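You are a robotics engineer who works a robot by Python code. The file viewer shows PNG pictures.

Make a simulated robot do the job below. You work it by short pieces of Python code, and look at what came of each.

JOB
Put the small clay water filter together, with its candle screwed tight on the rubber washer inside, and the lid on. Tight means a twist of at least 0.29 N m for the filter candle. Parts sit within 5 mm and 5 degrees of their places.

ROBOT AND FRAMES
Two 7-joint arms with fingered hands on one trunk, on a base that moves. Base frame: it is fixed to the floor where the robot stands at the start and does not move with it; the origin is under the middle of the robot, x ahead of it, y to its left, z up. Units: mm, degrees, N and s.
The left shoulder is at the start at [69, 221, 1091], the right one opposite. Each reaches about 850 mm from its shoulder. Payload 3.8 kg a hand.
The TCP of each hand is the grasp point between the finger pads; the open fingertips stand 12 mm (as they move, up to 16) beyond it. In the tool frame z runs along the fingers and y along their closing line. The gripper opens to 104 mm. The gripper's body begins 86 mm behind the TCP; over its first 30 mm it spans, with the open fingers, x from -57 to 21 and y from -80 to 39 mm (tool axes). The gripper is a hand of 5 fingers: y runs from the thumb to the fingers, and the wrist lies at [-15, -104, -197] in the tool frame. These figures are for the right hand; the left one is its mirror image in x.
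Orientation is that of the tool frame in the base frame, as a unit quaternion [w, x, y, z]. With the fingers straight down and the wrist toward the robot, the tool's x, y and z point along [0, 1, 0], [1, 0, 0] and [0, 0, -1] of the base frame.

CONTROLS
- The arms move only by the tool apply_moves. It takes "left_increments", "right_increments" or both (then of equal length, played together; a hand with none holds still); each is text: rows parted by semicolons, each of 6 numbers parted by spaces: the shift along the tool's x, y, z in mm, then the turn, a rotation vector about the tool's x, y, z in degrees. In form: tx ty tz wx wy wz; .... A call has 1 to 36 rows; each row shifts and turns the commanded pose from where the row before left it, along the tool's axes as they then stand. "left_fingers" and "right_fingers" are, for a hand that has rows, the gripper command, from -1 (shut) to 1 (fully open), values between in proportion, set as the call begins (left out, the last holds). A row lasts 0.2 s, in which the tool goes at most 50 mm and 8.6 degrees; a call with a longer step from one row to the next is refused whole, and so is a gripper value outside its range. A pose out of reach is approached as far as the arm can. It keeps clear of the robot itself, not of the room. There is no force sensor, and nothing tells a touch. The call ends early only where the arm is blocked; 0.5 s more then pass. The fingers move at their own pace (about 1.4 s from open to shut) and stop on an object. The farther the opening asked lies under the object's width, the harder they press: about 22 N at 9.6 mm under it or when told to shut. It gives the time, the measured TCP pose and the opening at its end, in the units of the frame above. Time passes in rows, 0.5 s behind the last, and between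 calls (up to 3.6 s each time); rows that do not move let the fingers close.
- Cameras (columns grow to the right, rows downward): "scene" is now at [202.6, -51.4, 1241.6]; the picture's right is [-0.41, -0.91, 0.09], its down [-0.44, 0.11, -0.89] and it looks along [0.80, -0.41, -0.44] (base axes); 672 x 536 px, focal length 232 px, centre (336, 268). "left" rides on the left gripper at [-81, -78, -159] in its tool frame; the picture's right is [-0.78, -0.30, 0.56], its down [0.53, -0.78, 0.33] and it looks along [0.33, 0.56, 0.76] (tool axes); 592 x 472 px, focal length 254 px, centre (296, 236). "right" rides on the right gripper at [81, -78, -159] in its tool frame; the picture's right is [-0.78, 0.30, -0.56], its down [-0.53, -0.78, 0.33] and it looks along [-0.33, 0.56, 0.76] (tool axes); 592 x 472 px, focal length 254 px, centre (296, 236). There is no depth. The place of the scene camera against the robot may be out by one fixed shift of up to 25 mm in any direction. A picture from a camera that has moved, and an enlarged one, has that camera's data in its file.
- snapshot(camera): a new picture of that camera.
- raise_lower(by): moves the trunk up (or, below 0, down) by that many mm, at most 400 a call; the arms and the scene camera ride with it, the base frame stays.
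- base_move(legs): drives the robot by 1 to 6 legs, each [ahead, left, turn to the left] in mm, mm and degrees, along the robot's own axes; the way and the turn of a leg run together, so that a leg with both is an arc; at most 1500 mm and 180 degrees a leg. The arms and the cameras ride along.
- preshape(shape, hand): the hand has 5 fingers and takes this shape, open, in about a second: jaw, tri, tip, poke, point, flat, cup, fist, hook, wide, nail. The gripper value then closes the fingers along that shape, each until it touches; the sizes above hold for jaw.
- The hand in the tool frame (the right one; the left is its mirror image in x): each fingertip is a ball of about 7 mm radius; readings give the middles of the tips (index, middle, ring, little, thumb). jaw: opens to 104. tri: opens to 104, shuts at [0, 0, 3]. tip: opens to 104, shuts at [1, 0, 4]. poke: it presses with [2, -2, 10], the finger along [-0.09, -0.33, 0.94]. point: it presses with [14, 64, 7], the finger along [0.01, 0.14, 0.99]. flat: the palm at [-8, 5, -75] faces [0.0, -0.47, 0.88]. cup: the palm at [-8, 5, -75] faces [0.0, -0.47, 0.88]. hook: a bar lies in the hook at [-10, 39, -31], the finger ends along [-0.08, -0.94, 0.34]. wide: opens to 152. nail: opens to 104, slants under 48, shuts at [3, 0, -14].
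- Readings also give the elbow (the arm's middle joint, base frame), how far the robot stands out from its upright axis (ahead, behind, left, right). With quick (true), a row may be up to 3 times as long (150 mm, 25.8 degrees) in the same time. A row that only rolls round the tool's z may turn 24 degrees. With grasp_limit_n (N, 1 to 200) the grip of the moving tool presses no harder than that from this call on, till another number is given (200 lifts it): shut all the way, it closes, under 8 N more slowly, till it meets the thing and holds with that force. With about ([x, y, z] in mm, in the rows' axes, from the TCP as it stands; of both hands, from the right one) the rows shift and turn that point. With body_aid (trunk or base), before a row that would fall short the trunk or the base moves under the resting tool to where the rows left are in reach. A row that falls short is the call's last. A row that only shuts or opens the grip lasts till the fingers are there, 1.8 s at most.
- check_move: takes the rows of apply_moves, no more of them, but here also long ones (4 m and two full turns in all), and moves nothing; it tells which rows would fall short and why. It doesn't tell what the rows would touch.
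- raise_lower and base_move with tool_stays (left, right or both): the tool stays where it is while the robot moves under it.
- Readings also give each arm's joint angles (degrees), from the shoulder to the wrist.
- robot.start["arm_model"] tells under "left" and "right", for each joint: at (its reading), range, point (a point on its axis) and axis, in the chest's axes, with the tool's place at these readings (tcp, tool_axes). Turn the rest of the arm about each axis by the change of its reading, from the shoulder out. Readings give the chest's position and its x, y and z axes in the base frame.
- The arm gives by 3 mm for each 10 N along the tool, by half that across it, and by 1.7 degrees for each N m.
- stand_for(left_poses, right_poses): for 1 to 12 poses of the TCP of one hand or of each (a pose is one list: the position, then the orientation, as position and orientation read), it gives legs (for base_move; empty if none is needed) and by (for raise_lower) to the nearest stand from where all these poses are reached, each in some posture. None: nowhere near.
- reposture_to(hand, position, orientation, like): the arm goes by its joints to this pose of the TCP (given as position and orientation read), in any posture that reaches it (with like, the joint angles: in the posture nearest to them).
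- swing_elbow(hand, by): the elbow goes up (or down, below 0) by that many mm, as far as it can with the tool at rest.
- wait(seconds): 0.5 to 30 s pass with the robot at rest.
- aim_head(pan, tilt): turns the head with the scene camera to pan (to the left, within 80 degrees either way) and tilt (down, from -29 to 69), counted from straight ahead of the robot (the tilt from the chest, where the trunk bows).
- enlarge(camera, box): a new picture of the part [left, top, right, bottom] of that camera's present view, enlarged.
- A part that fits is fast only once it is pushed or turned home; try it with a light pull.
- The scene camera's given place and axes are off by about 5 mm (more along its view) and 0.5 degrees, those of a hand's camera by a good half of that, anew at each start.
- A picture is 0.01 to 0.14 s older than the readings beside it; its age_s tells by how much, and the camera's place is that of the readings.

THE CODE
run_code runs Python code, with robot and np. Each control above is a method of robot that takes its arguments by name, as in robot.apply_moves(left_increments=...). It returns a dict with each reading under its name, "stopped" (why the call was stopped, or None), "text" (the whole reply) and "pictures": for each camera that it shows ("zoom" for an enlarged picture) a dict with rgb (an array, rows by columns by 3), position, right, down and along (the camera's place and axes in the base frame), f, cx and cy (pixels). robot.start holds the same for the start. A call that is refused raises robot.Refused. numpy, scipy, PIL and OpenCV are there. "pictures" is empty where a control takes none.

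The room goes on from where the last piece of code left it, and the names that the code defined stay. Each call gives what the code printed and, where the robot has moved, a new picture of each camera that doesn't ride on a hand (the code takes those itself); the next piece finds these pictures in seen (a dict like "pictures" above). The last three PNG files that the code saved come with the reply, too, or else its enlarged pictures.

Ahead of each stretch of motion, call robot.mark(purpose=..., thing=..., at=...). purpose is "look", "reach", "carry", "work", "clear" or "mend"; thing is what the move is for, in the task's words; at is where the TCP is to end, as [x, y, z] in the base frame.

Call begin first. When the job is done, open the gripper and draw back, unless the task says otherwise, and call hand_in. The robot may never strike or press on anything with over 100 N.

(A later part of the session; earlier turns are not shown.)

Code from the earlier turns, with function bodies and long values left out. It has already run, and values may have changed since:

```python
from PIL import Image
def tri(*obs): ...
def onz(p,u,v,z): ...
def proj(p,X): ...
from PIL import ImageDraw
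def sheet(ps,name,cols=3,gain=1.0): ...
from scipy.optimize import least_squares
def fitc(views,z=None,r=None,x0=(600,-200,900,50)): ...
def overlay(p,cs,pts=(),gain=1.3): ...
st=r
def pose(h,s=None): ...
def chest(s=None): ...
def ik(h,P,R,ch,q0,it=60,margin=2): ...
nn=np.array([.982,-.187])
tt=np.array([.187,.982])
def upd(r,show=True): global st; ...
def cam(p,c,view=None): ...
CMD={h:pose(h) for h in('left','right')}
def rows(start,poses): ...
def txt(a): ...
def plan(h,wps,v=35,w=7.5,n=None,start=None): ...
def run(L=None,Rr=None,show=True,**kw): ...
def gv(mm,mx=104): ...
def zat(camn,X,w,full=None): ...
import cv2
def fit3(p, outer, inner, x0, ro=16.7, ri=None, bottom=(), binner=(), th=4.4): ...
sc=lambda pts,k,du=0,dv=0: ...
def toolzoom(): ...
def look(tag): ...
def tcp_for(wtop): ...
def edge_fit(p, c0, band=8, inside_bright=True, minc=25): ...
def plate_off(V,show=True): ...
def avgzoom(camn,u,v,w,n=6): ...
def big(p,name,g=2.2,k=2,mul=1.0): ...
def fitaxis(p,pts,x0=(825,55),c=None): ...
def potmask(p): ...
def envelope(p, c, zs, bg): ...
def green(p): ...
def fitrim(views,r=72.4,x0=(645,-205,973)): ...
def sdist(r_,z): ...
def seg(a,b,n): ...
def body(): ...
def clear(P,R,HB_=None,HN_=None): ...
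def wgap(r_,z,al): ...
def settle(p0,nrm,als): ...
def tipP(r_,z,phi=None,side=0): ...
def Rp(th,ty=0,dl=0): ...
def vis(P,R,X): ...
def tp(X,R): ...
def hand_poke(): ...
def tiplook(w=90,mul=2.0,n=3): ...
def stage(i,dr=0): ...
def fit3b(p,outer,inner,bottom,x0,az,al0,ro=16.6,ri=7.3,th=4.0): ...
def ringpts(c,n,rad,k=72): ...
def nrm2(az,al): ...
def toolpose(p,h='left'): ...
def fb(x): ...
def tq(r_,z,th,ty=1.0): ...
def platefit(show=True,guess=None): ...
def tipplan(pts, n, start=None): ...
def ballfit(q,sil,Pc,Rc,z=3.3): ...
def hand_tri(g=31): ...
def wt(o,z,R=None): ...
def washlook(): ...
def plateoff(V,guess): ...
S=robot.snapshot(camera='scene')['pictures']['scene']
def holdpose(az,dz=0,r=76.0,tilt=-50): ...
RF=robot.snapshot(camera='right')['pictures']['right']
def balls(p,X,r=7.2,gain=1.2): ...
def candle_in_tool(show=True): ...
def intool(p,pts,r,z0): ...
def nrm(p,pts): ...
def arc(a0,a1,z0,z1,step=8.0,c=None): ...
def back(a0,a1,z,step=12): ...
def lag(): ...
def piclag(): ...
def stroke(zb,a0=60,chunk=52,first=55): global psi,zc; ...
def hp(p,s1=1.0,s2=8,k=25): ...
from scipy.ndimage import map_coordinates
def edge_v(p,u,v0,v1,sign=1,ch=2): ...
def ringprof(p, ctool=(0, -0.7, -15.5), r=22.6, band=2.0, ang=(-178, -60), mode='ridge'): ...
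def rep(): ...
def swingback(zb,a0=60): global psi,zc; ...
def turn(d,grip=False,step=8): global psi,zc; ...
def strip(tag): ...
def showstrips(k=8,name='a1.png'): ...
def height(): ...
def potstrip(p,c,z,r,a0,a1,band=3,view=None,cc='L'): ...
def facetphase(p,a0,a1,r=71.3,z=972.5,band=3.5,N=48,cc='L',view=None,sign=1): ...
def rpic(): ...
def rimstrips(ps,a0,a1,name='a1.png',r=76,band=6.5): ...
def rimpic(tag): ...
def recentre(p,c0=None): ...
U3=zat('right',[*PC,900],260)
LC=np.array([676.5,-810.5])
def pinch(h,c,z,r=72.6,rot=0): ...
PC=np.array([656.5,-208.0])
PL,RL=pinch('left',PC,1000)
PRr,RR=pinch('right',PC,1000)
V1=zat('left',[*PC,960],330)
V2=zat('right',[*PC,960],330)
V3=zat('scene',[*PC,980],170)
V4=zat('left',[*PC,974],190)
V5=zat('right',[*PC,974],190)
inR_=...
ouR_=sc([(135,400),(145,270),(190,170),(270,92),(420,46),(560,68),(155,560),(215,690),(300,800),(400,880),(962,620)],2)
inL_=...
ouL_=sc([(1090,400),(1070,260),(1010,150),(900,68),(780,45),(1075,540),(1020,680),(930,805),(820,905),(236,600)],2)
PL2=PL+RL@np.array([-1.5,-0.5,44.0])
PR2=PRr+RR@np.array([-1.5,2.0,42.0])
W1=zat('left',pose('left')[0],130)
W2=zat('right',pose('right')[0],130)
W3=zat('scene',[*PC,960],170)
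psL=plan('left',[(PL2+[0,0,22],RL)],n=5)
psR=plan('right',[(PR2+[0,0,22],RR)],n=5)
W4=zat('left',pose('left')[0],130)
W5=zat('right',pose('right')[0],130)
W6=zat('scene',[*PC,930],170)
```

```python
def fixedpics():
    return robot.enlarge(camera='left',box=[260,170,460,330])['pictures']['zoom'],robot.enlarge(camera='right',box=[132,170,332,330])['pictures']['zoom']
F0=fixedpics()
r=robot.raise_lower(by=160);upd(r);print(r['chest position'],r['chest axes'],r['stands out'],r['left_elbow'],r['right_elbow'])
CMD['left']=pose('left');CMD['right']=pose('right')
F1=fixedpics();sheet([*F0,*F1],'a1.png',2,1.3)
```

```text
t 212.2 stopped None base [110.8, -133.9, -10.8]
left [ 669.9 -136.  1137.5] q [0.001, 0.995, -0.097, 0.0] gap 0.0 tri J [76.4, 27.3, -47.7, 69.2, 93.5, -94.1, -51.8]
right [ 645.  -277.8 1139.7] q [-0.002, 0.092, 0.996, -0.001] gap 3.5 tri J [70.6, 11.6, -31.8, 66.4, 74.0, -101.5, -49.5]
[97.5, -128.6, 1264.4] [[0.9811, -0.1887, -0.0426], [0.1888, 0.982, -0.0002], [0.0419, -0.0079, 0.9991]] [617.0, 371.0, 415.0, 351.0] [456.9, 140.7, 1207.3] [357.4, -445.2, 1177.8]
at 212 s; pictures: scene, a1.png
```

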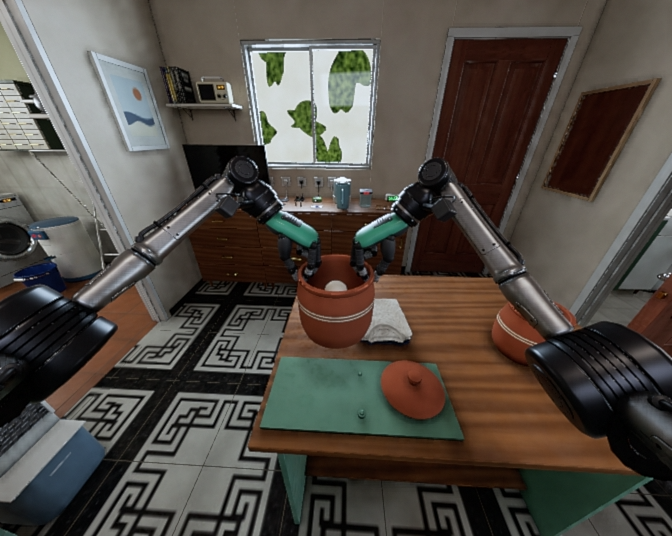

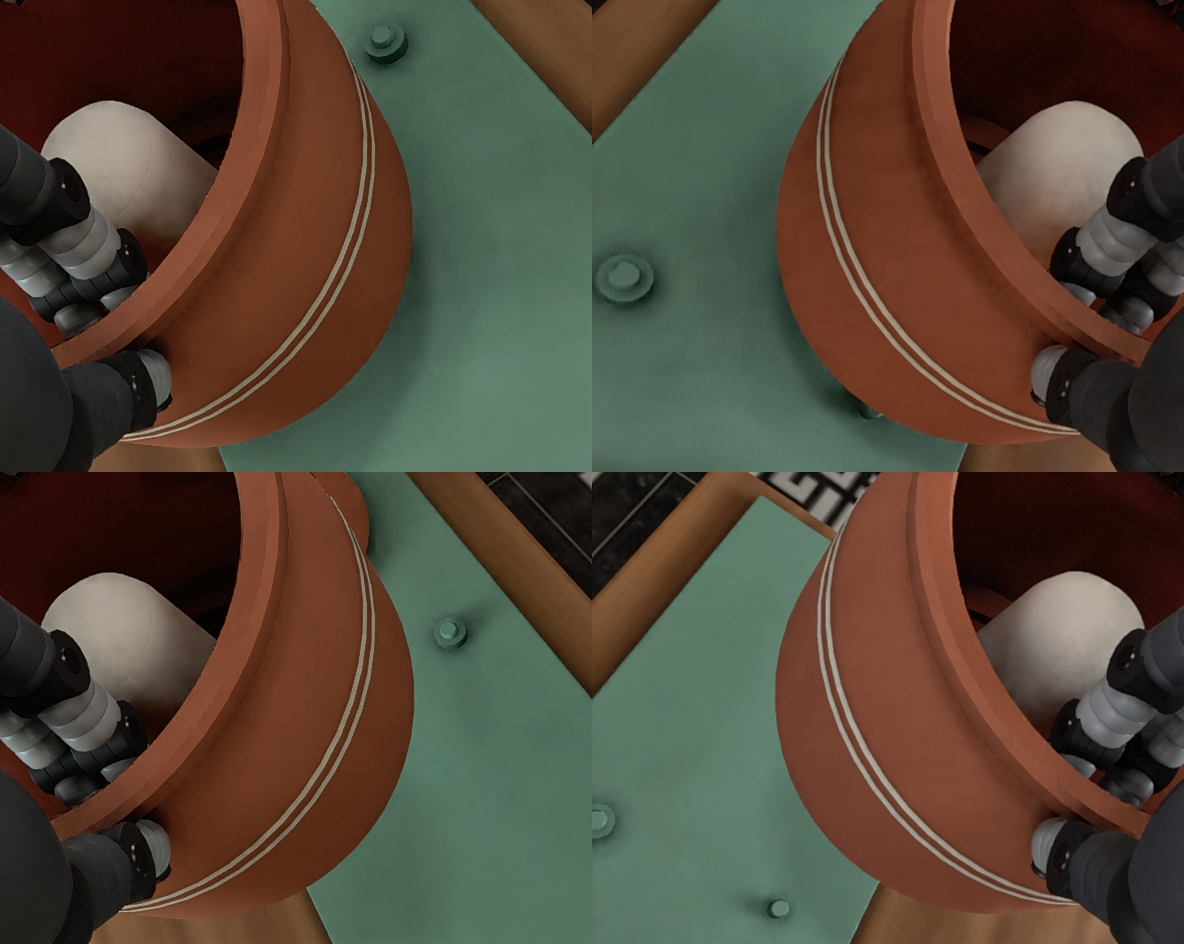

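```python
Sn=robot.snapshot(camera='scene')['pictures']['scene'];Ln=robot.snapshot(camera='left')['pictures']['left'];Rn=robot.snapshot(camera='right')['pictures']['right']
a=cam(S,'S','S2');b=cam(Sn,'S','S2');nt=lambda X:(round(X[:2]@nn),round(X[:2]@tt),round(X[2]))
print('stretcher',nt(tri((a,306,415),(b,307,478))[0]),'leg foot',nt(onz(b,299,522,0)),nt(onz(a,300,457,0)),'right leg',nt(onz(a,551,473,0)))
cR=cam(RF,'R');print('base front',[nt(onz(cR,u/2,v/2,z)) for u,v,z in((110,728,60),(60,668,200),(30,810,200),(58,720,250))])
for d in(40,66,90,120):
    psL=plan('left',[(CMD['left'][0]+np.r_[d*nn,0],CMD['left'][1])],n=4);psR=plan('right',[(CMD['right'][0]+np.r_[d*nn,0],CMD['right'][1])],n=4)
    print(d,robot.check_move(left_increments=txt(rows(CMD['left'],psL)),right_increments=txt(rows(CMD['right'],psR)))['text'][:150].split('\n')[0],[ik(h,*p[-1],chest(),st[h+'_joint angles'])[0].round(0) for h,p in(('left',psL),('right',psR))])
sheet([Ln,Rn],'a1.png',2,1.4)
```

```text
stretcher (577, 4, 442) leg foot (569, 63, 0) (570, 65, 0) right leg (568, -934, 0)
base front [(291, -401, 60), (353, -305, 200), (186, -396, 200), (297, -357, 250)]
40 every row is in reach [array([ 82.,  20., -49.,  52.,  92., -95., -60.]), array([ 79.,   7., -33.,  48.,  73., -99., -59.])]
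66 every row is in reach [array([ 87.,  13., -50.,  35.,  90., -95., -68.]), array([ 88.,   1., -34.,  26.,  72., -96., -69.])]
90 left hand would fall short: row 4 (row 4: the arm is stretched; short by 12.0 mm and 0.0 degrees; no clear posture reaches the last pose from here; it [array([ 97.,   1., -52.,   7.,  89., -94., -82.]), array([ 96.,  -5., -35.,   6.,  71., -92., -78.])]
120 left hand would fall short: row 3, 4 (row 3: the arm is stretched; short by 21.0 mm and 0.0 degrees; no clear posture reaches the last pose from here; [array([ 96.,   3., -53.,   9.,  89., -93., -81.]), array([ 96.,  -4., -36.,   6.,  70., -91., -79.])]
at 212 s; pictures: scene, a1.png
```

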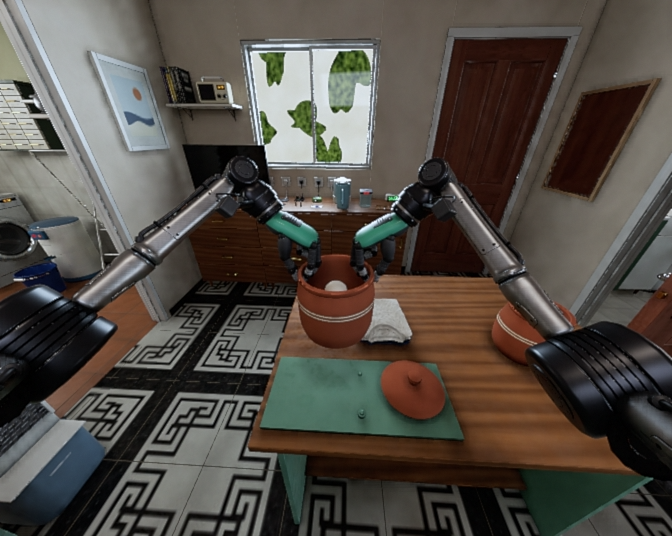

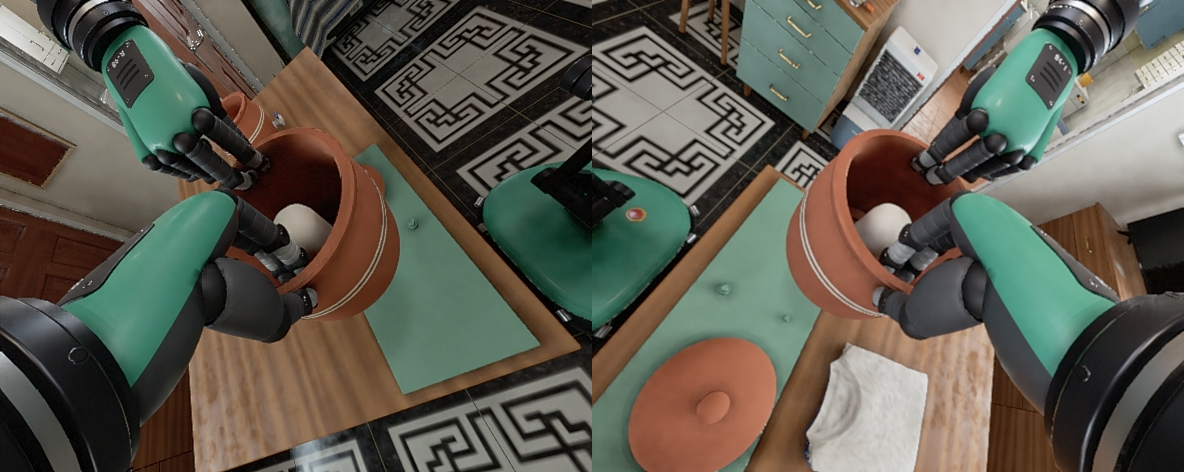

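```python
mid=(pose('left')[0]+pose('right')[0])/2;d=LC-mid[:2];print(mid,d@nn,d@tt)
r=robot.base_move(legs=[[120,float(round(d@tt)),0]]);upd(r);print(r['chest position'],r['stands out'])
CMD['left']=pose('left');CMD['right']=pose('right')
F2=fixedpics();X1=zat('scene',[*LC,1010],150)
lrim=[(*LC,969.5,67.2),(*LC,969.5,76.3)]
sheet([overlay(cam(F2[0],'L'),lrim),overlay(cam(F2[1],'R'),lrim),overlay(cam(X1,'S','S2'),lrim)],'a1.png',2,1.1)
```

```text
[ 657.45 -206.9  1138.6 ] 131.58029999999997 -589.17285
t 216.0 stopped None base [121.0, -735.1, -10.5]
left [ 676.6 -734.6 1139.2] q [-0.001, 0.996, -0.095, 0.0] gap 0.0 tri J [76.5, 27.2, -47.7, 69.1, 93.5, -94.2, -51.7]
right [ 652.5 -878.2 1140.1] q [0.0, 0.091, 0.996, -0.001] gap 3.3 tri J [70.7, 11.6, -31.7, 66.4, 74.0, -101.6, -49.4]
[103.7, -730.4, 1265.2] [617.0, 374.0, 413.0, 354.0]
at 216 s; pictures: scene, a1.png
```

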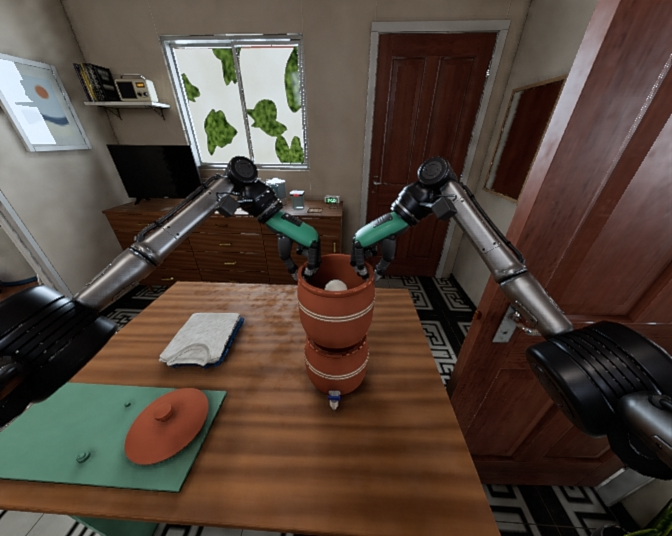

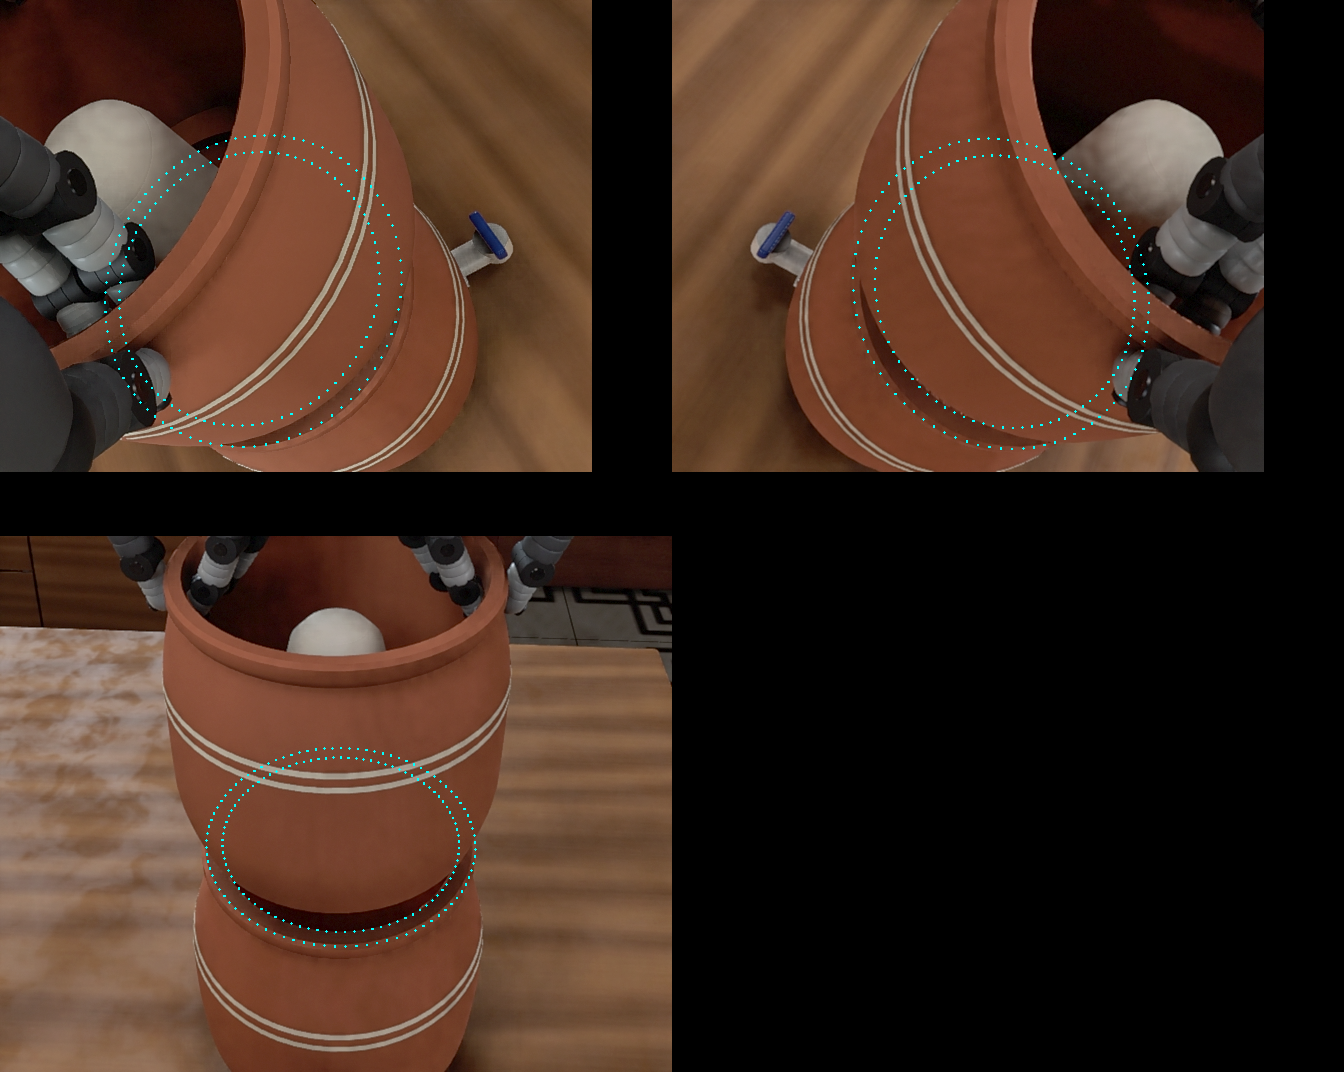

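```python
def three():
    a=robot.enlarge(camera='left',box=[270,110,470,400])['pictures']['zoom'];b=robot.enlarge(camera='right',box=[122,110,322,400])['pictures']['zoom']
    full=robot.snapshot(camera='scene')['pictures']['scene'];u,v=proj(full,[*LC,1020])[0]
    c=robot.enlarge(camera='scene',box=[int(u-55),int(v-85),int(u+55),int(v+75)])['pictures']['zoom']
    return a,b,c
Z=three();print([p['rgb'].shape for p in Z])
def white(p):
    a=p['rgb'].astype(float);return np.clip((a[:,:,2]/(a[:,:,0]+5)-.55)/.3,0,1)*(a[:,:,0]>60)
for i,p in enumerate(Z):big(p,'a%d.png'%(i+1),1.2,2)
```

```text
[(472, 592, 3), (472, 592, 3), (536, 672, 3)]
at 216 s; pictures: a1.png, a2.png, a3.png
```

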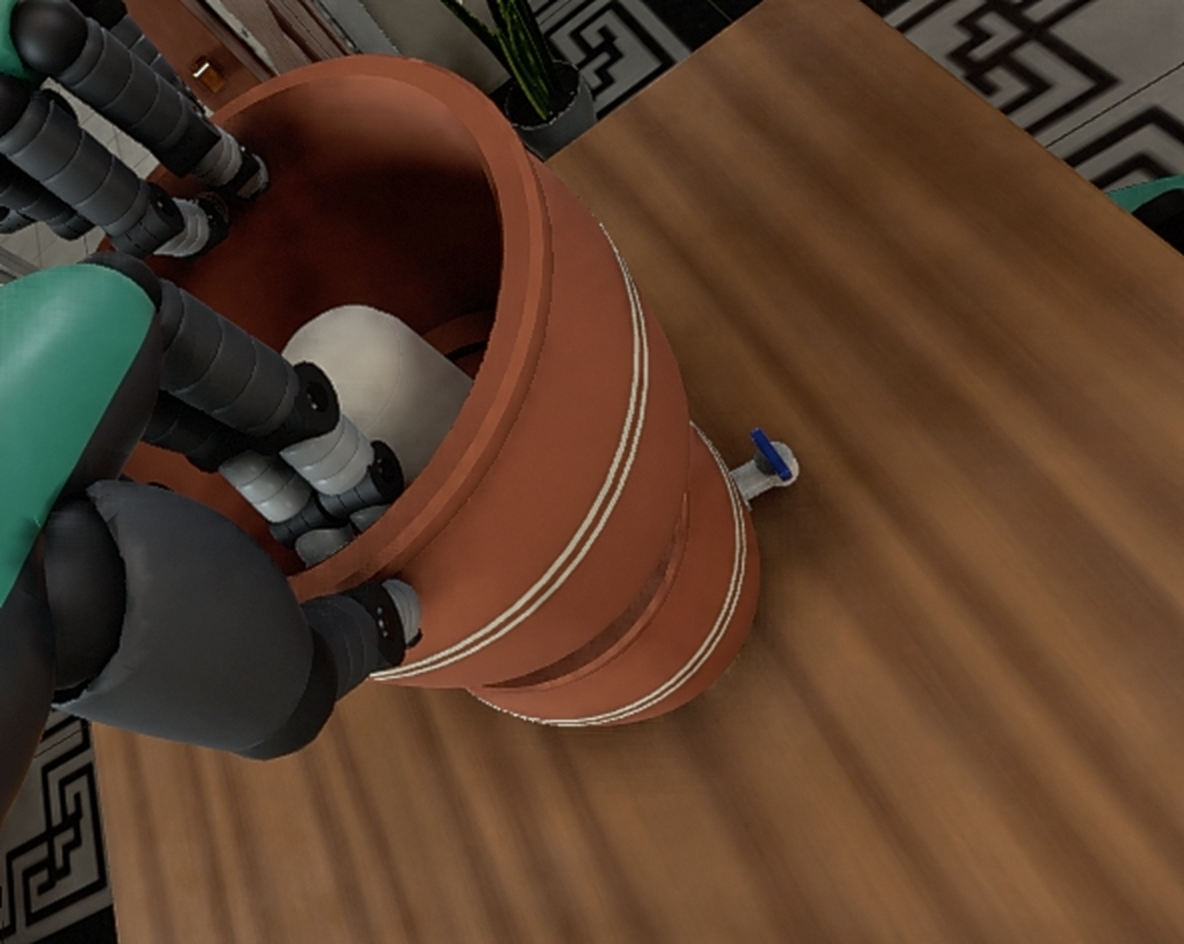

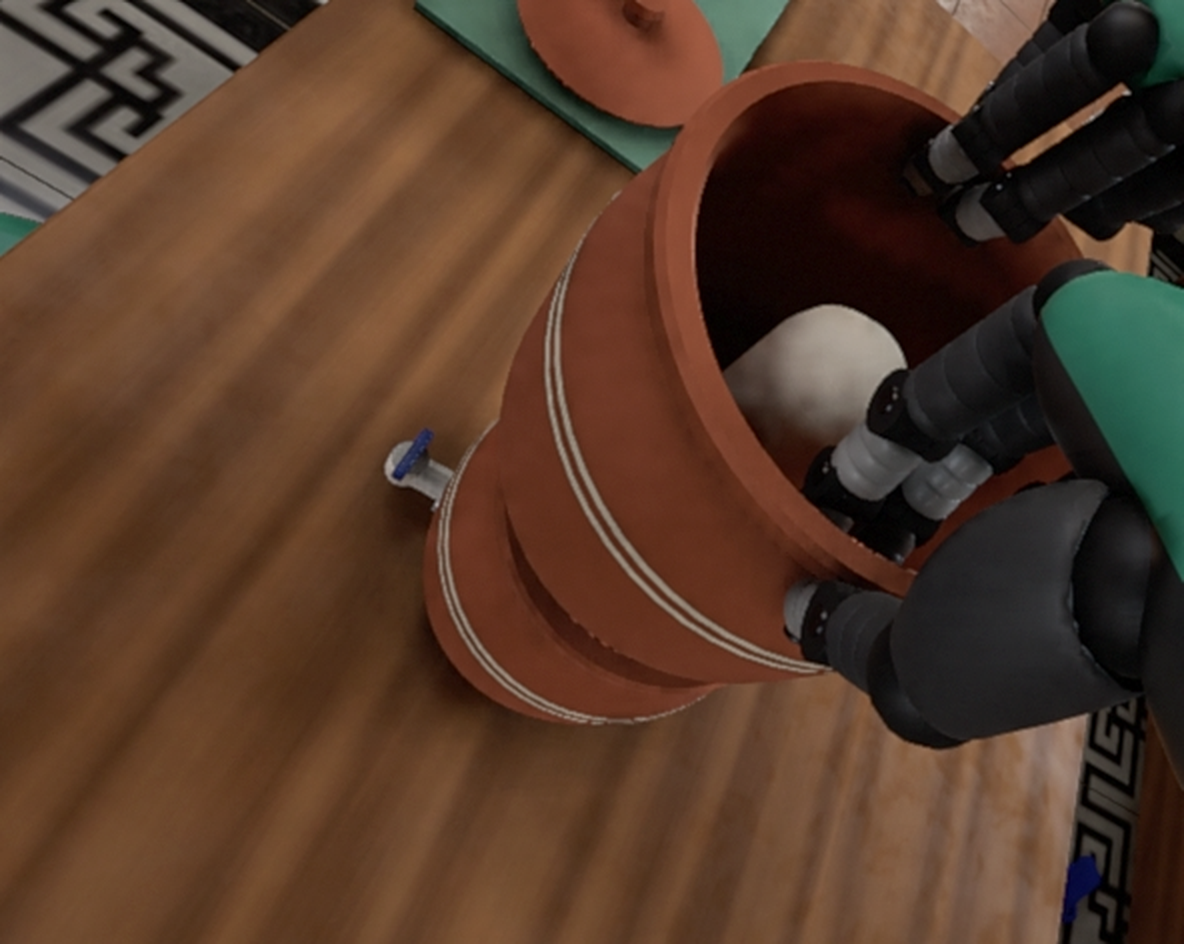

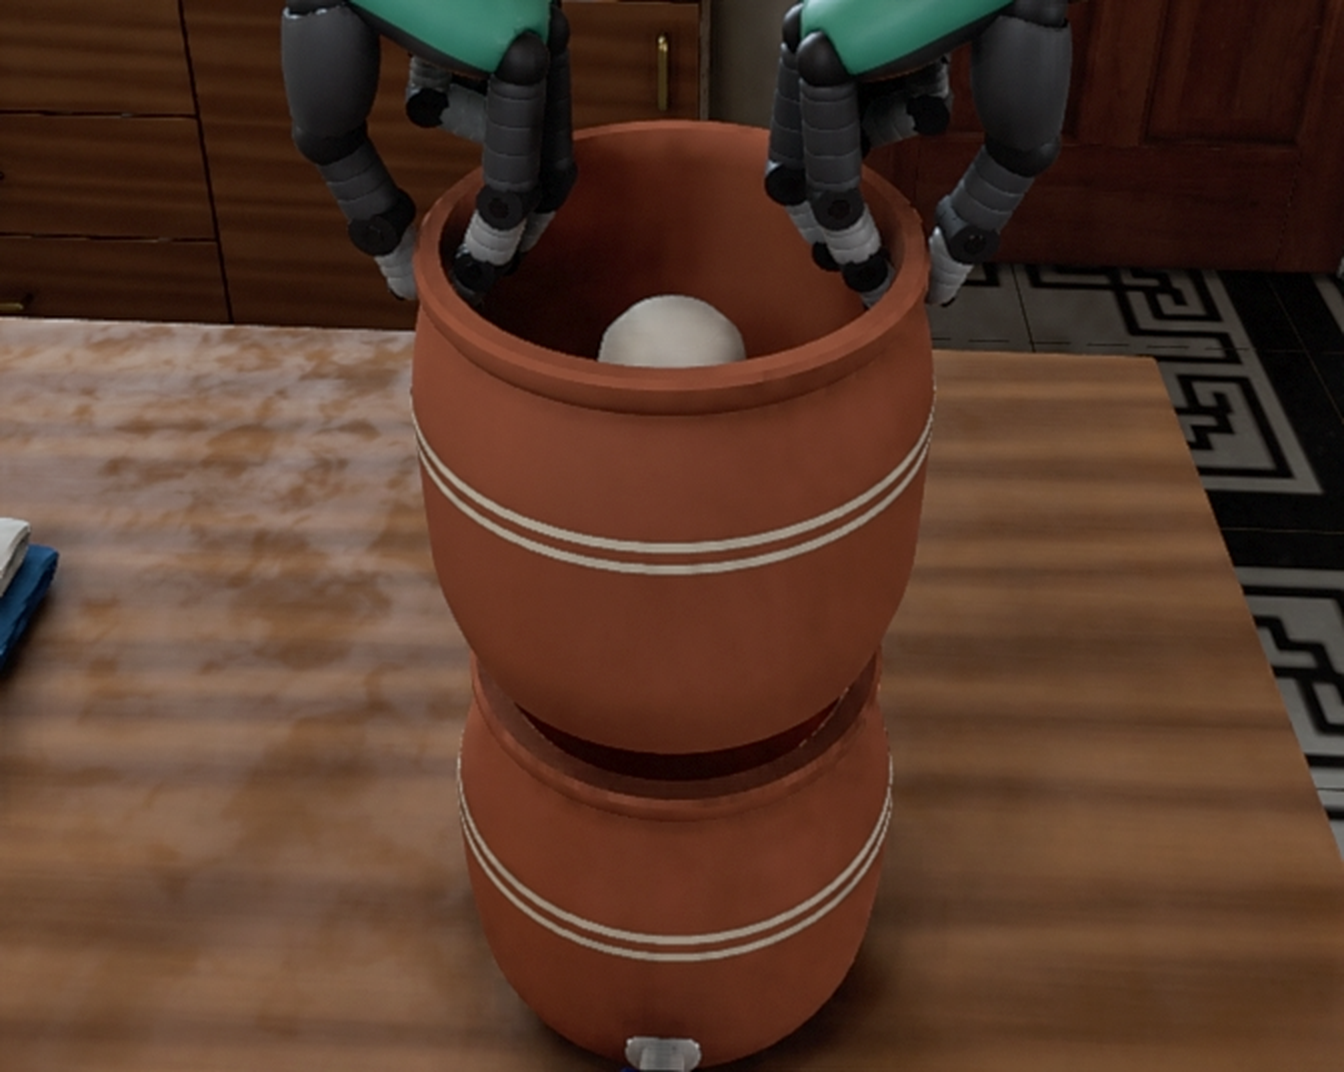

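```python
def c3(c,n,r,t):
    e1=np.cross([0,1,0],n);e1/=np.linalg.norm(e1);e2=np.cross(n,e1);return c+r*(np.cos(t)[:,None]*e1+np.sin(t)[:,None]*e2)
def stripe_pts(q,c,r,half=9.0,lim=62):
    w=white(q);az=np.arctan2(*(q['position'][:2]-c[:2])[::-1]);D=np.linalg.norm(q['position'][:2]-c[:2]);lim=min(np.radians(lim),np.arccos(min(.99,r/D))-.22)
    out=[]
    for t in az+np.linspace(-lim,lim,40):
        s=np.linspace(-half,half,91);X=np.c_[np.full(91,c[0]+r*np.cos(t)),np.full(91,c[1]+r*np.sin(t)),c[2]+s];uv=proj(q,X)
        if uv.min()<2 or uv[:,0].max()>w.shape[1]-2 or uv[:,1].max()>w.shape[0]-2:continue
        v=map_coordinates(w,[uv[:,1]-.5,uv[:,0]-.5],order=1)
        if v[:4].max()>.15 or v[-4:].max()>.15 or v.max()<.4:continue
        k=np.where(v>v.max()*.4)[0];span=s[k[-1]]-s[k[0]]
        if 6<span<14:out.append(tuple((uv[k[0]]+uv[k[-1]])/2))
    return out
def ringres(q,pts,c,n,r):
    # distance between each ray and the ring, mm
    t=np.linspace(0,2*np.pi,721)[:-1];X=c3(c,n,r,t);uv=proj(q,X);out=[]
    for p in pts:
        i=np.argmin(((uv-p)**2).sum(1));a=uv[(i+1)%720]-uv[i-1];a/=np.linalg.norm(a);d=np.array(p)-uv[i]
        out.append((a[0]*d[1]-a[1]*d[0])*((X[i]-q['position'])@q['along'])/q['f'])
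    return np.array(out)
UP=np.array([0,0,1.])
# stripe ring of the upper pot while it stood on the mat
vs=[cam(V1,'L'),cam(V2,'R'),cam(V3,'S','S2'),cam(U3,'R')]
for z0 in(905,910,915,920):print(z0,[len(stripe_pts(q,np.r_[PC,z0],86)) for q in vs])
```

```text
905 [0, 0, 0, 0]
910 [1, 0, 0, 0]
915 [26, 6, 37, 33]
920 [2, 14, 1, 6]
at 216 s; pictures: none, as the robot has not moved
```

```python
def getpts(q,c,r,dzs=(0,-3,3,-6,6,-9,9,-13,13),**k):
    best=[]
    for dz in dzs:
        p=stripe_pts(q,np.array(c,float)+[0,0,dz],r,half=11,**k)
        if len(p)>len(best):best=p
    return best
pts=[getpts(q,np.r_[PC,916],86) for q in vs];print([len(p) for p in pts])
s=least_squares(lambda x:np.concatenate([ringres(q,p,x[:3],UP,x[3]) for q,p in zip(vs,pts)]),[*PC,916,86],diff_step=1e-4,loss='soft_l1');print(s.x.round(1),s.fun.std().round(2))
for q,p in zip(vs,pts):
    s=least_squares(lambda x:ringres(q,p,x[:3],UP,86),[*PC,916],diff_step=1e-4,loss='soft_l1');print(s.x.round(1),s.fun.std().round(2))
zs=[cam(Z[0],'L'),cam(Z[1],'R'),cam(Z[2],'S','S2')]
mid=(pose('left')[0]+pose('right')[0])/2;print(mid)
pu=[getpts(q,[*mid[:2],1097],86) for q in zs];pl=[getpts(q,[*LC,905],86) for q in zs];print([len(p) for p in pu+pl])
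for nm,P_,x0 in(('upper',pu,[*mid[:2],1097,86]),('lower',pl,[*LC,905,86])):
    s=least_squares(lambda x:np.concatenate([ringres(q,p,x[:3],UP,x[3]) for q,p in zip(zs,P_)]),x0,diff_step=1e-4,loss='soft_l1');print(nm,s.x.round(1),s.fun.std().round(2))
    for q,p in zip(zs,P_):
        s1=least_squares(lambda x:ringres(q,p,np.r_[x,s.x[2]],UP,s.x[3]),s.x[:2],diff_step=1e-4,loss='soft_l1');print('   ',s1.x.round(1),s1.fun.std().round(2))
def dots(q,pts):
    im=Image.fromarray(q['rgb'].astype(np.uint8));d=ImageDraw.Draw(im)
    for u,v in pts:d.ellipse([u-1,v-1,u+1,v+1],fill=(0,255,0))
    return dict(rgb=np.array(im))
sheet([dots(q,a+b) for q,a,b in zip(zs,pu,pl)],'a1.png',2,1.1)
```

```text
[30, 21, 40, 36]
[ 657.9 -207.4  915.3   86.1] 0.56
[ 657.1 -207.5  916. ] 0.08
[ 659.6 -208.3  916.1] 0.05
[ 656.1 -207.3  916.6] 0.06
[ 658.4 -209.6  915.9] 0.06
[ 664.55 -806.4  1139.65]
[40, 27, 40, 15, 11, 27]
upper [ 665.  -804.7 1098.8   86.3] 0.57
    [ 664.4 -804.8] 0.27
    [ 667.6 -806. ] 0.05
    [ 665.  -805.3] 0.14
lower [ 675.7 -809.9  907.3   86.1] 0.3
    [ 675.3 -810. ] 0.06
    [ 676.8 -810.7] 0.05
    [ 675.8 -809.1] 0.06
at 216 s; pictures: a1.png
```

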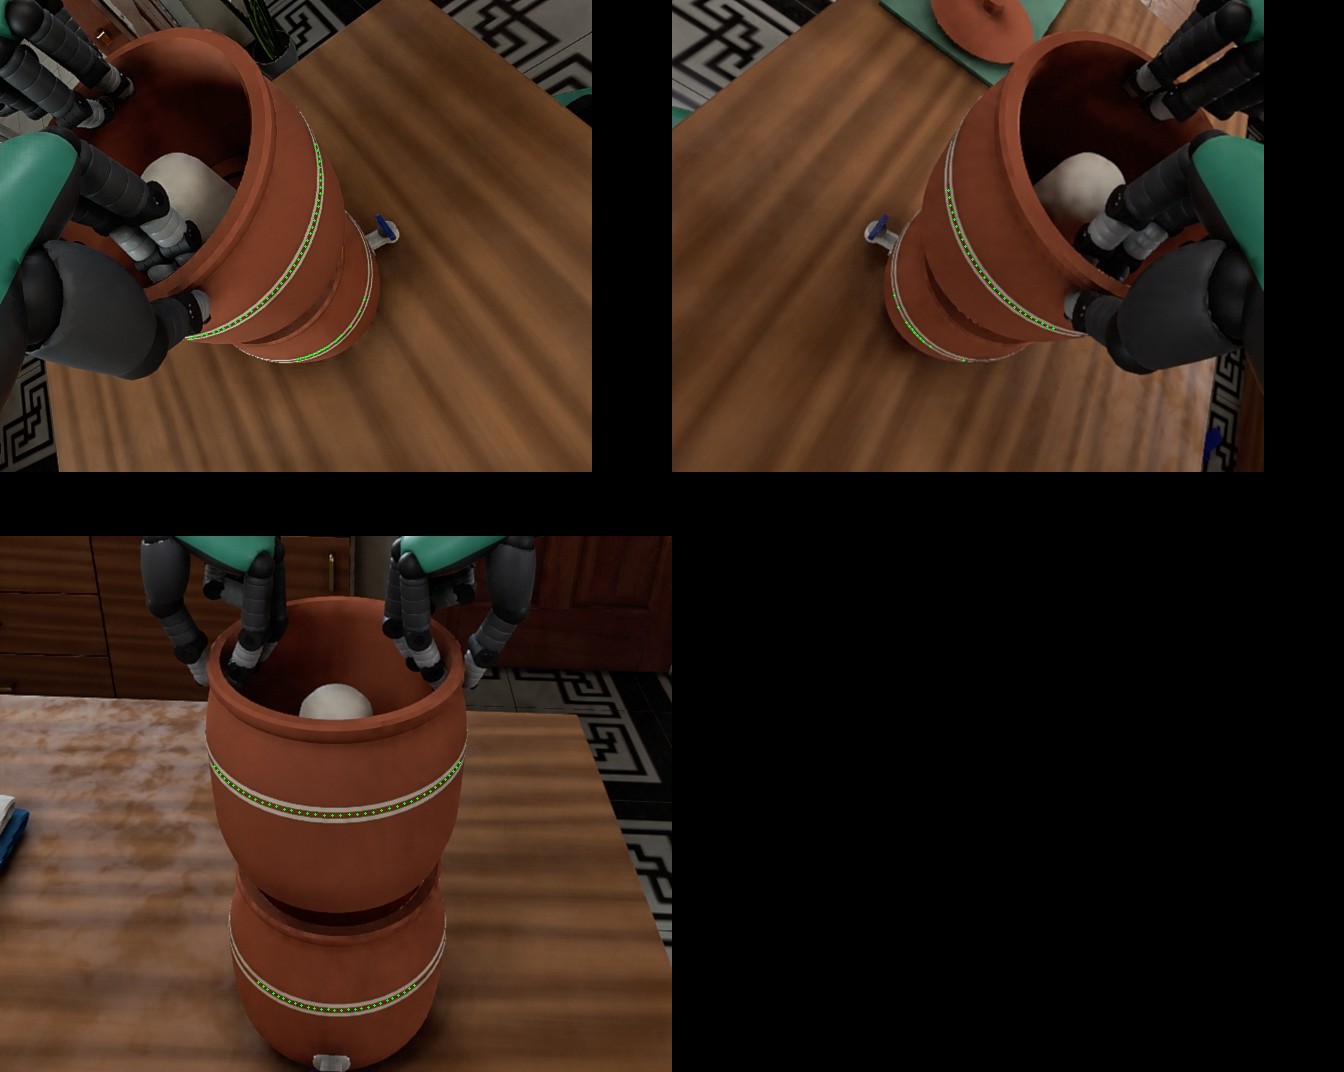

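```python
def warp(p,q):
    k=q['f']/p['f'];M=np.array([[k,0,q['cx']-k*p['cx']],[0,k,q['cy']-k*p['cy']]]);return cv2.warpAffine(p['rgb'].astype(np.uint8),M,(q['rgb'].shape[1],q['rgb'].shape[0]))
outs=[]
for w0,c in((W1,'left'),(W2,'right')):
    full=robot.snapshot(camera=c)['pictures'][c];k=w0['f']/254
    l=full['cx']-w0['cx']/k;t=full['cy']-w0['cy']/k
    now=robot.enlarge(camera=c,box=[int(round(l)),int(round(t)),int(round(l+592/k)),int(round(t+472/k))])['pictures']['zoom']
    a=warp(w0,now).astype(float).mean(2);b=now['rgb'].astype(float).mean(2);a*=128/a.mean()*.7;b*=128/b.mean()*.7
    outs.append(dict(rgb=np.clip(np.dstack([a,b,b]),0,255)))
sheet(outs,'a1.png',2,1)
rimS=sc([(425,262),(450,305),(510,343),(590,366),(670,372),(760,365),(840,338),(900,295),(918,255),(580,131),(670,121),(760,127),(440,200),(900,195)],2)
print(fitrim([(zs[2],rimS,78.4)],x0=(665,-805,1157)),fitc([(zs[2],rimS)],z=1157,x0=(665,-805,1157,78)))
```

```text
(array([ 670.63, -805.97, 1153.49,   -0.73,    0.31]), np.float64(0.79)) (array([ 664.6, -805.2, 1157. ,   77. ]), np.float64(1.52))
at 216 s; pictures: a1.png
```

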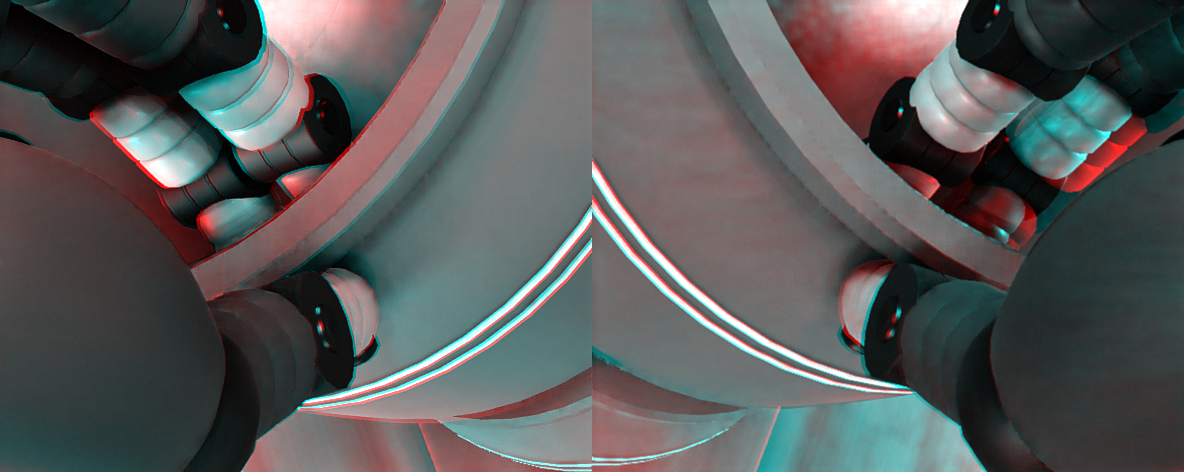

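```python
def both(ds,n=None,**kw):
    ps={h:plan(h,[(CMD[h][0]+np.array(d,float),CMD[h][1]) for d in ds],n=n or 6) for h in('left','right')};return run(ps['left'],ps['right'],**kw)
def align():
    a=robot.enlarge(camera='left',box=[290,190,490,350])['pictures']['zoom'];b=robot.enlarge(camera='right',box=[102,190,302,350])['pictures']['zoom']
    full=robot.snapshot(camera='scene')['pictures']['scene'];u,v=proj(full,[*LC,1000])[0]
    c=robot.enlarge(camera='scene',box=[int(u-70),int(v-40),int(u+70),int(v+72)])['pictures']['zoom']
    zs=[cam(a,'L'),cam(b,'R'),cam(c,'S','S2')];mid=(pose('left')[0]+pose('right')[0])/2
    pu=[getpts(q,[*mid[:2],mid[2]-41],86) for q in zs];pl=[getpts(q,[*LC,907],86) for q in zs];print([len(p) for p in pu+pl]);res={}
    for nm,P_,x0 in(('upper',pu,[*mid[:2],mid[2]-41]),('lower',pl,[*LC,907])):
        s=least_squares(lambda x:np.concatenate([ringres(q,p,x,UP,86.1) for q,p in zip(zs,P_)]),x0,diff_step=1e-4,loss='soft_l1');print(nm,s.x.round(1),s.fun.std().round(2))
        res[nm]=[least_squares(lambda x:ringres(q,p,np.r_[x,s.x[2]],UP,86.1),s.x[:2],diff_step=1e-4,loss='soft_l1').x if len(p)>4 else np.full(2,np.nan) for q,p in zip(zs,P_)]
    print('lower-upper',(np.array(res['lower'])-res['upper']).round(1).tolist())
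    sheet([dots(q,a+b) for q,a,b in zip(zs,pu,pl)],'a1.png',2,1.3);return zs
both([(8,-3.6,-5),(10.4,-4.6,-17)],n=6);Z2=align()
```

```text
left t 218.3 stopped None P [ 684.9 -737.8 1122. ] err [-2.1  1.4 -0.2] rot err [-0.23  0.02  0.11] gap 0.0 
  tips [[-7.6, 5.8, 3.9], [7.4, 4.1, 4.7], [25.0, -4.9, -64.6], [37.4, -6.1, -70.8], [0.6, -10.9, 2.2]] 
  J [76.2, 25.6, -48.3, 65.9, 92.4, -93.2, -54.1] elbow [466.6, -466.9, 1203.5] chest [104.3, -728.5, 1262.7]
right t 218.3 stopped None P [ 662.2 -881.6 1123.5] err [-0.7  1.2  0.4] rot err [-0.  0.  0.] gap 3.2 
  tips [[6.1, 4.7, 3.3], [-11.5, 6.3, 4.1], [-25.7, -3.1, -64.0], [-36.8, -4.9, -70.5], [-2.5, -9.1, 2.2]] 
  J [71.7, 12.8, -35.3, 63.1, 76.3, -98.4, -51.9] elbow [368.9, -1052.5, 1183.0] chest [104.3, -728.5, 1262.7]
[28, 18, 40, 14, 7, 25]
upper [ 676.  -808.8 1080.7] 0.37
lower [ 676.  -809.9  906.8] 0.3
lower-upper [[0.7, -1.5], [1.2, 0.4], [0.1, -0.0]]
at 218 s; pictures: scene, a1.png
```

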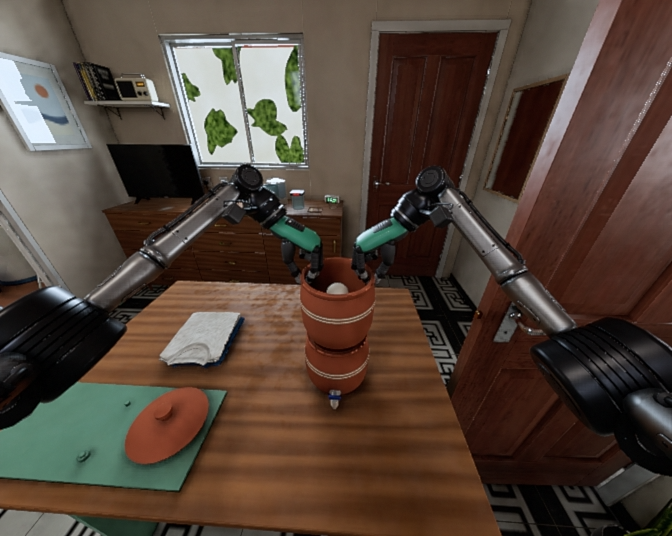

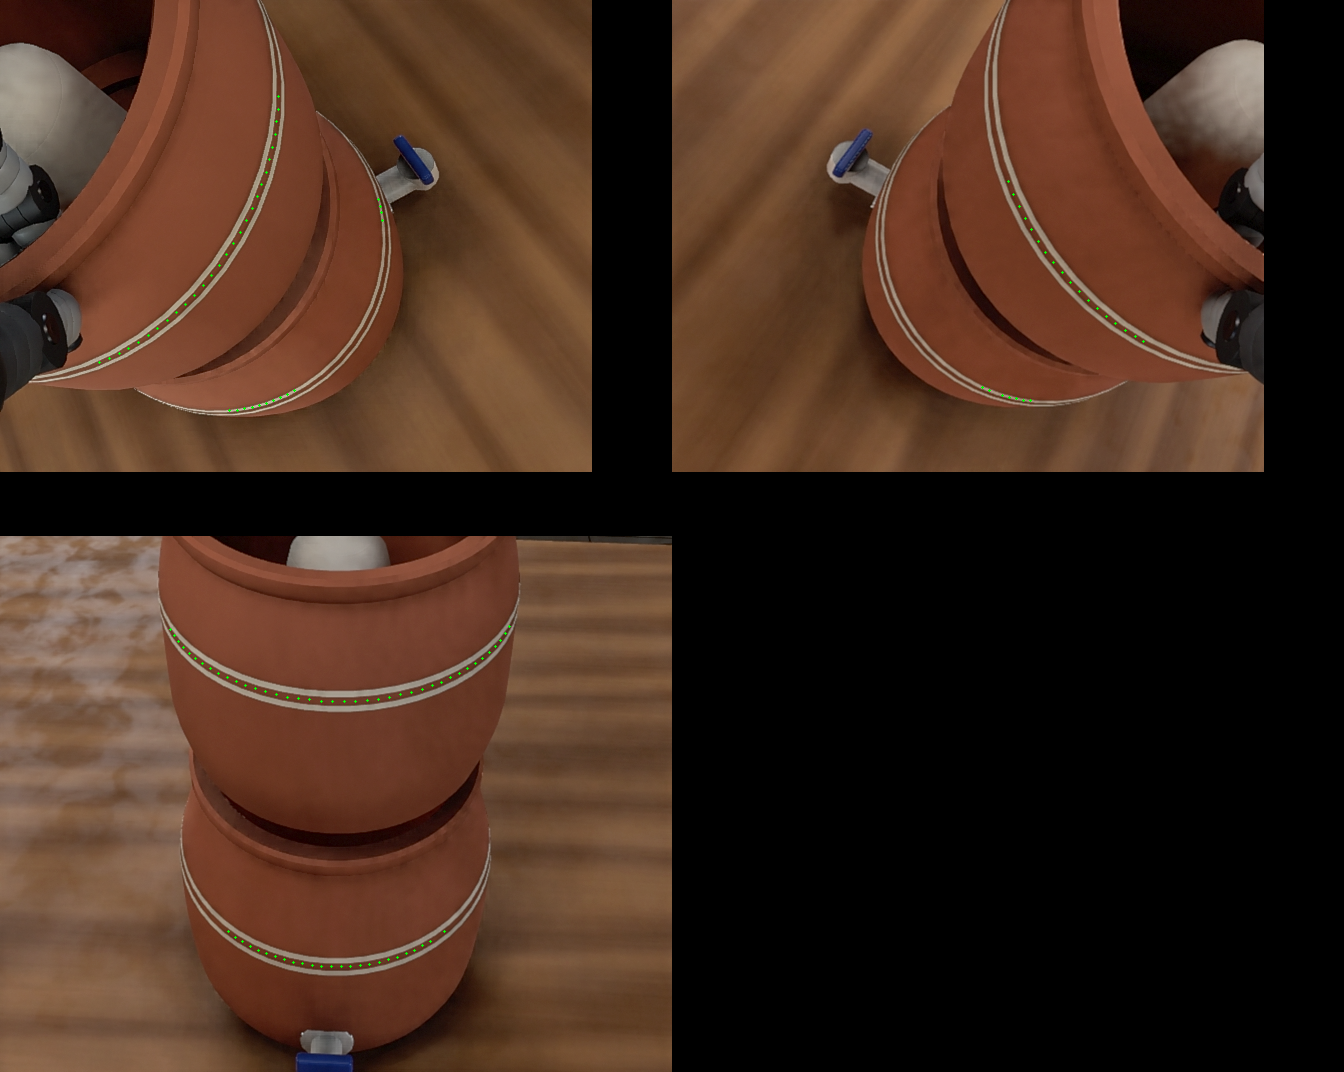

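```python
both([(0.6,-0.4,-13)],n=5);Z3=align()
```

```text
left t 219.8 stopped None P [ 688.4 -737.9 1110. ] err [0.8 1.7 0.8] rot err [-0.22  0.14  0.11] gap 0.7 
  tips [[-6.9, 6.4, 3.2], [7.4, 4.7, 3.1], [25.0, -4.9, -64.6], [37.4, -6.1, -70.8], [0.6, -10.9, 2.2]] 
  J [74.9, 25.7, -48.4, 65.8, 92.0, -92.3, -54.9] elbow [464.8, -465.6, 1197.3] chest [104.2, -728.5, 1262.7]
right t 219.8 stopped None P [ 662.5 -881.7 1109. ] err [-1.   1.5 -1.1] rot err [-0.  0.  0.] gap 3.2 
  tips [[6.1, 4.7, 3.3], [-11.5, 6.3, 4.1], [-25.7, -3.1, -64.0], [-36.8, -4.9, -70.5], [-2.5, -9.1, 2.2]] 
  J [70.4, 12.9, -35.5, 63.2, 75.9, -97.5, -52.8] elbow [363.8, -1054.2, 1177.1] chest [104.2, -728.5, 1262.7]
[35, 25, 40, 13, 6, 25]
upper [ 677.  -808.6 1068.4] 0.55
lower [ 676.8 -810.1  905.6] 0.24
lower-upper [[0.2, -1.5], [-1.4, -1.0], [0.3, 0.0]]
at 220 s; pictures: scene, a1.png
```

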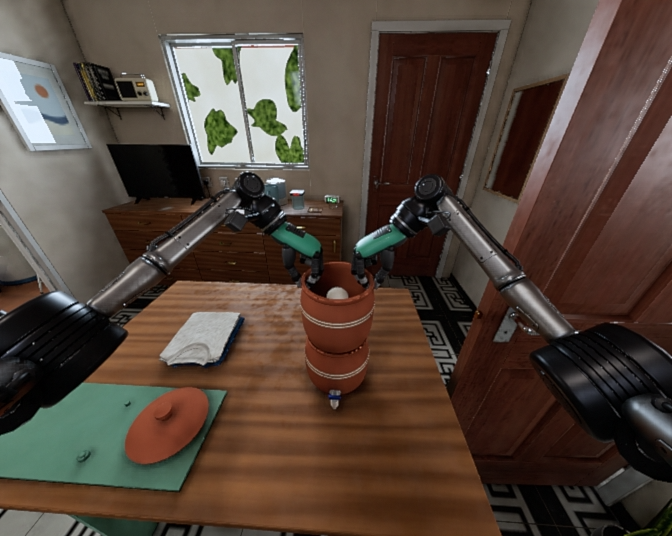

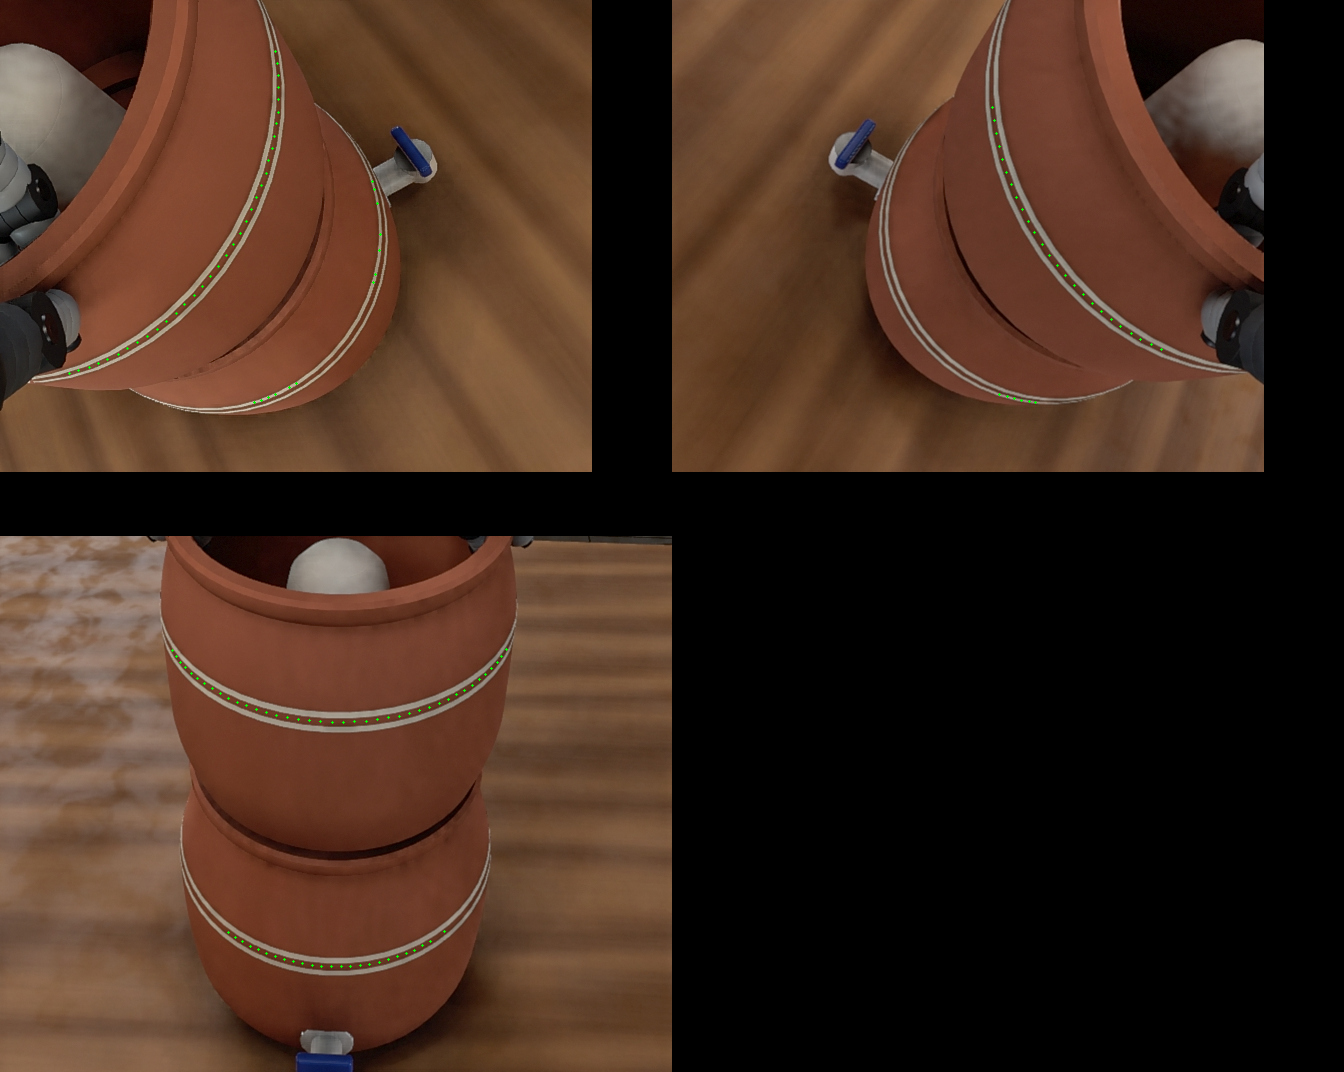

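```python
both([(0,-0.5,-7)],n=4);Z4=align()
def stripe_v(q,u=338):
    w=white(q)[:,u];k=np.where(w>.5)[0];g=np.split(k,np.where(np.diff(k)>12)[0]+1);return [round(float((w[x]*x).sum()/w[x].sum()),1) for x in g],q['cy']
print([stripe_v(z[2]) for z in(Z2,Z3,Z4)])
```

```text
left t 221.0 stopped None P [ 687.5 -738.6 1103.9] err [-0.1  1.5  1.7] rot err [-0.23  0.02  0.11] gap 0.7 
  tips [[-6.9, 6.4, 3.2], [7.4, 4.7, 3.1], [25.0, -4.9, -64.6], [37.4, -6.1, -70.8], [0.6, -10.9, 2.2]] 
  J [74.3, 25.7, -48.5, 66.0, 91.7, -91.8, -55.3] elbow [465.0, -462.4, 1192.1] chest [103.8, -728.3, 1262.8]
right t 221.0 stopped None P [ 661.2 -881.9 1103.6] err [-2.3  1.8  0.5] rot err [-0.01 -0.11 -0.11] gap 2.0 
  tips [[7.3, 4.9, 4.3], [-5.7, 6.1, 3.1], [-25.7, -3.1, -64.0], [-36.8, -4.9, -70.5], [-2.5, -9.1, 2.2]] 
  J [69.6, 13.1, -35.6, 63.6, 75.7, -97.0, -53.0] elbow [363.8, -1055.7, 1171.5] chest [103.8, -728.3, 1262.8]
[32, 27, 39, 17, 7, 26]
upper [ 676.3 -808.8 1062.5] 0.5
lower [ 675.8 -809.8  907.3] 0.43
lower-upper [[0.6, -1.4], [0.6, 0.6], [-0.4, 0.3]]
[([16.4, 163.9, 430.1, 506.5], -90.9), ([29.4, 185.0, 429.3, 506.5], -90.9), ([40.4, 196.6, 428.2, 506.5], -90.9)]
at 221 s; pictures: scene, a1.png
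```

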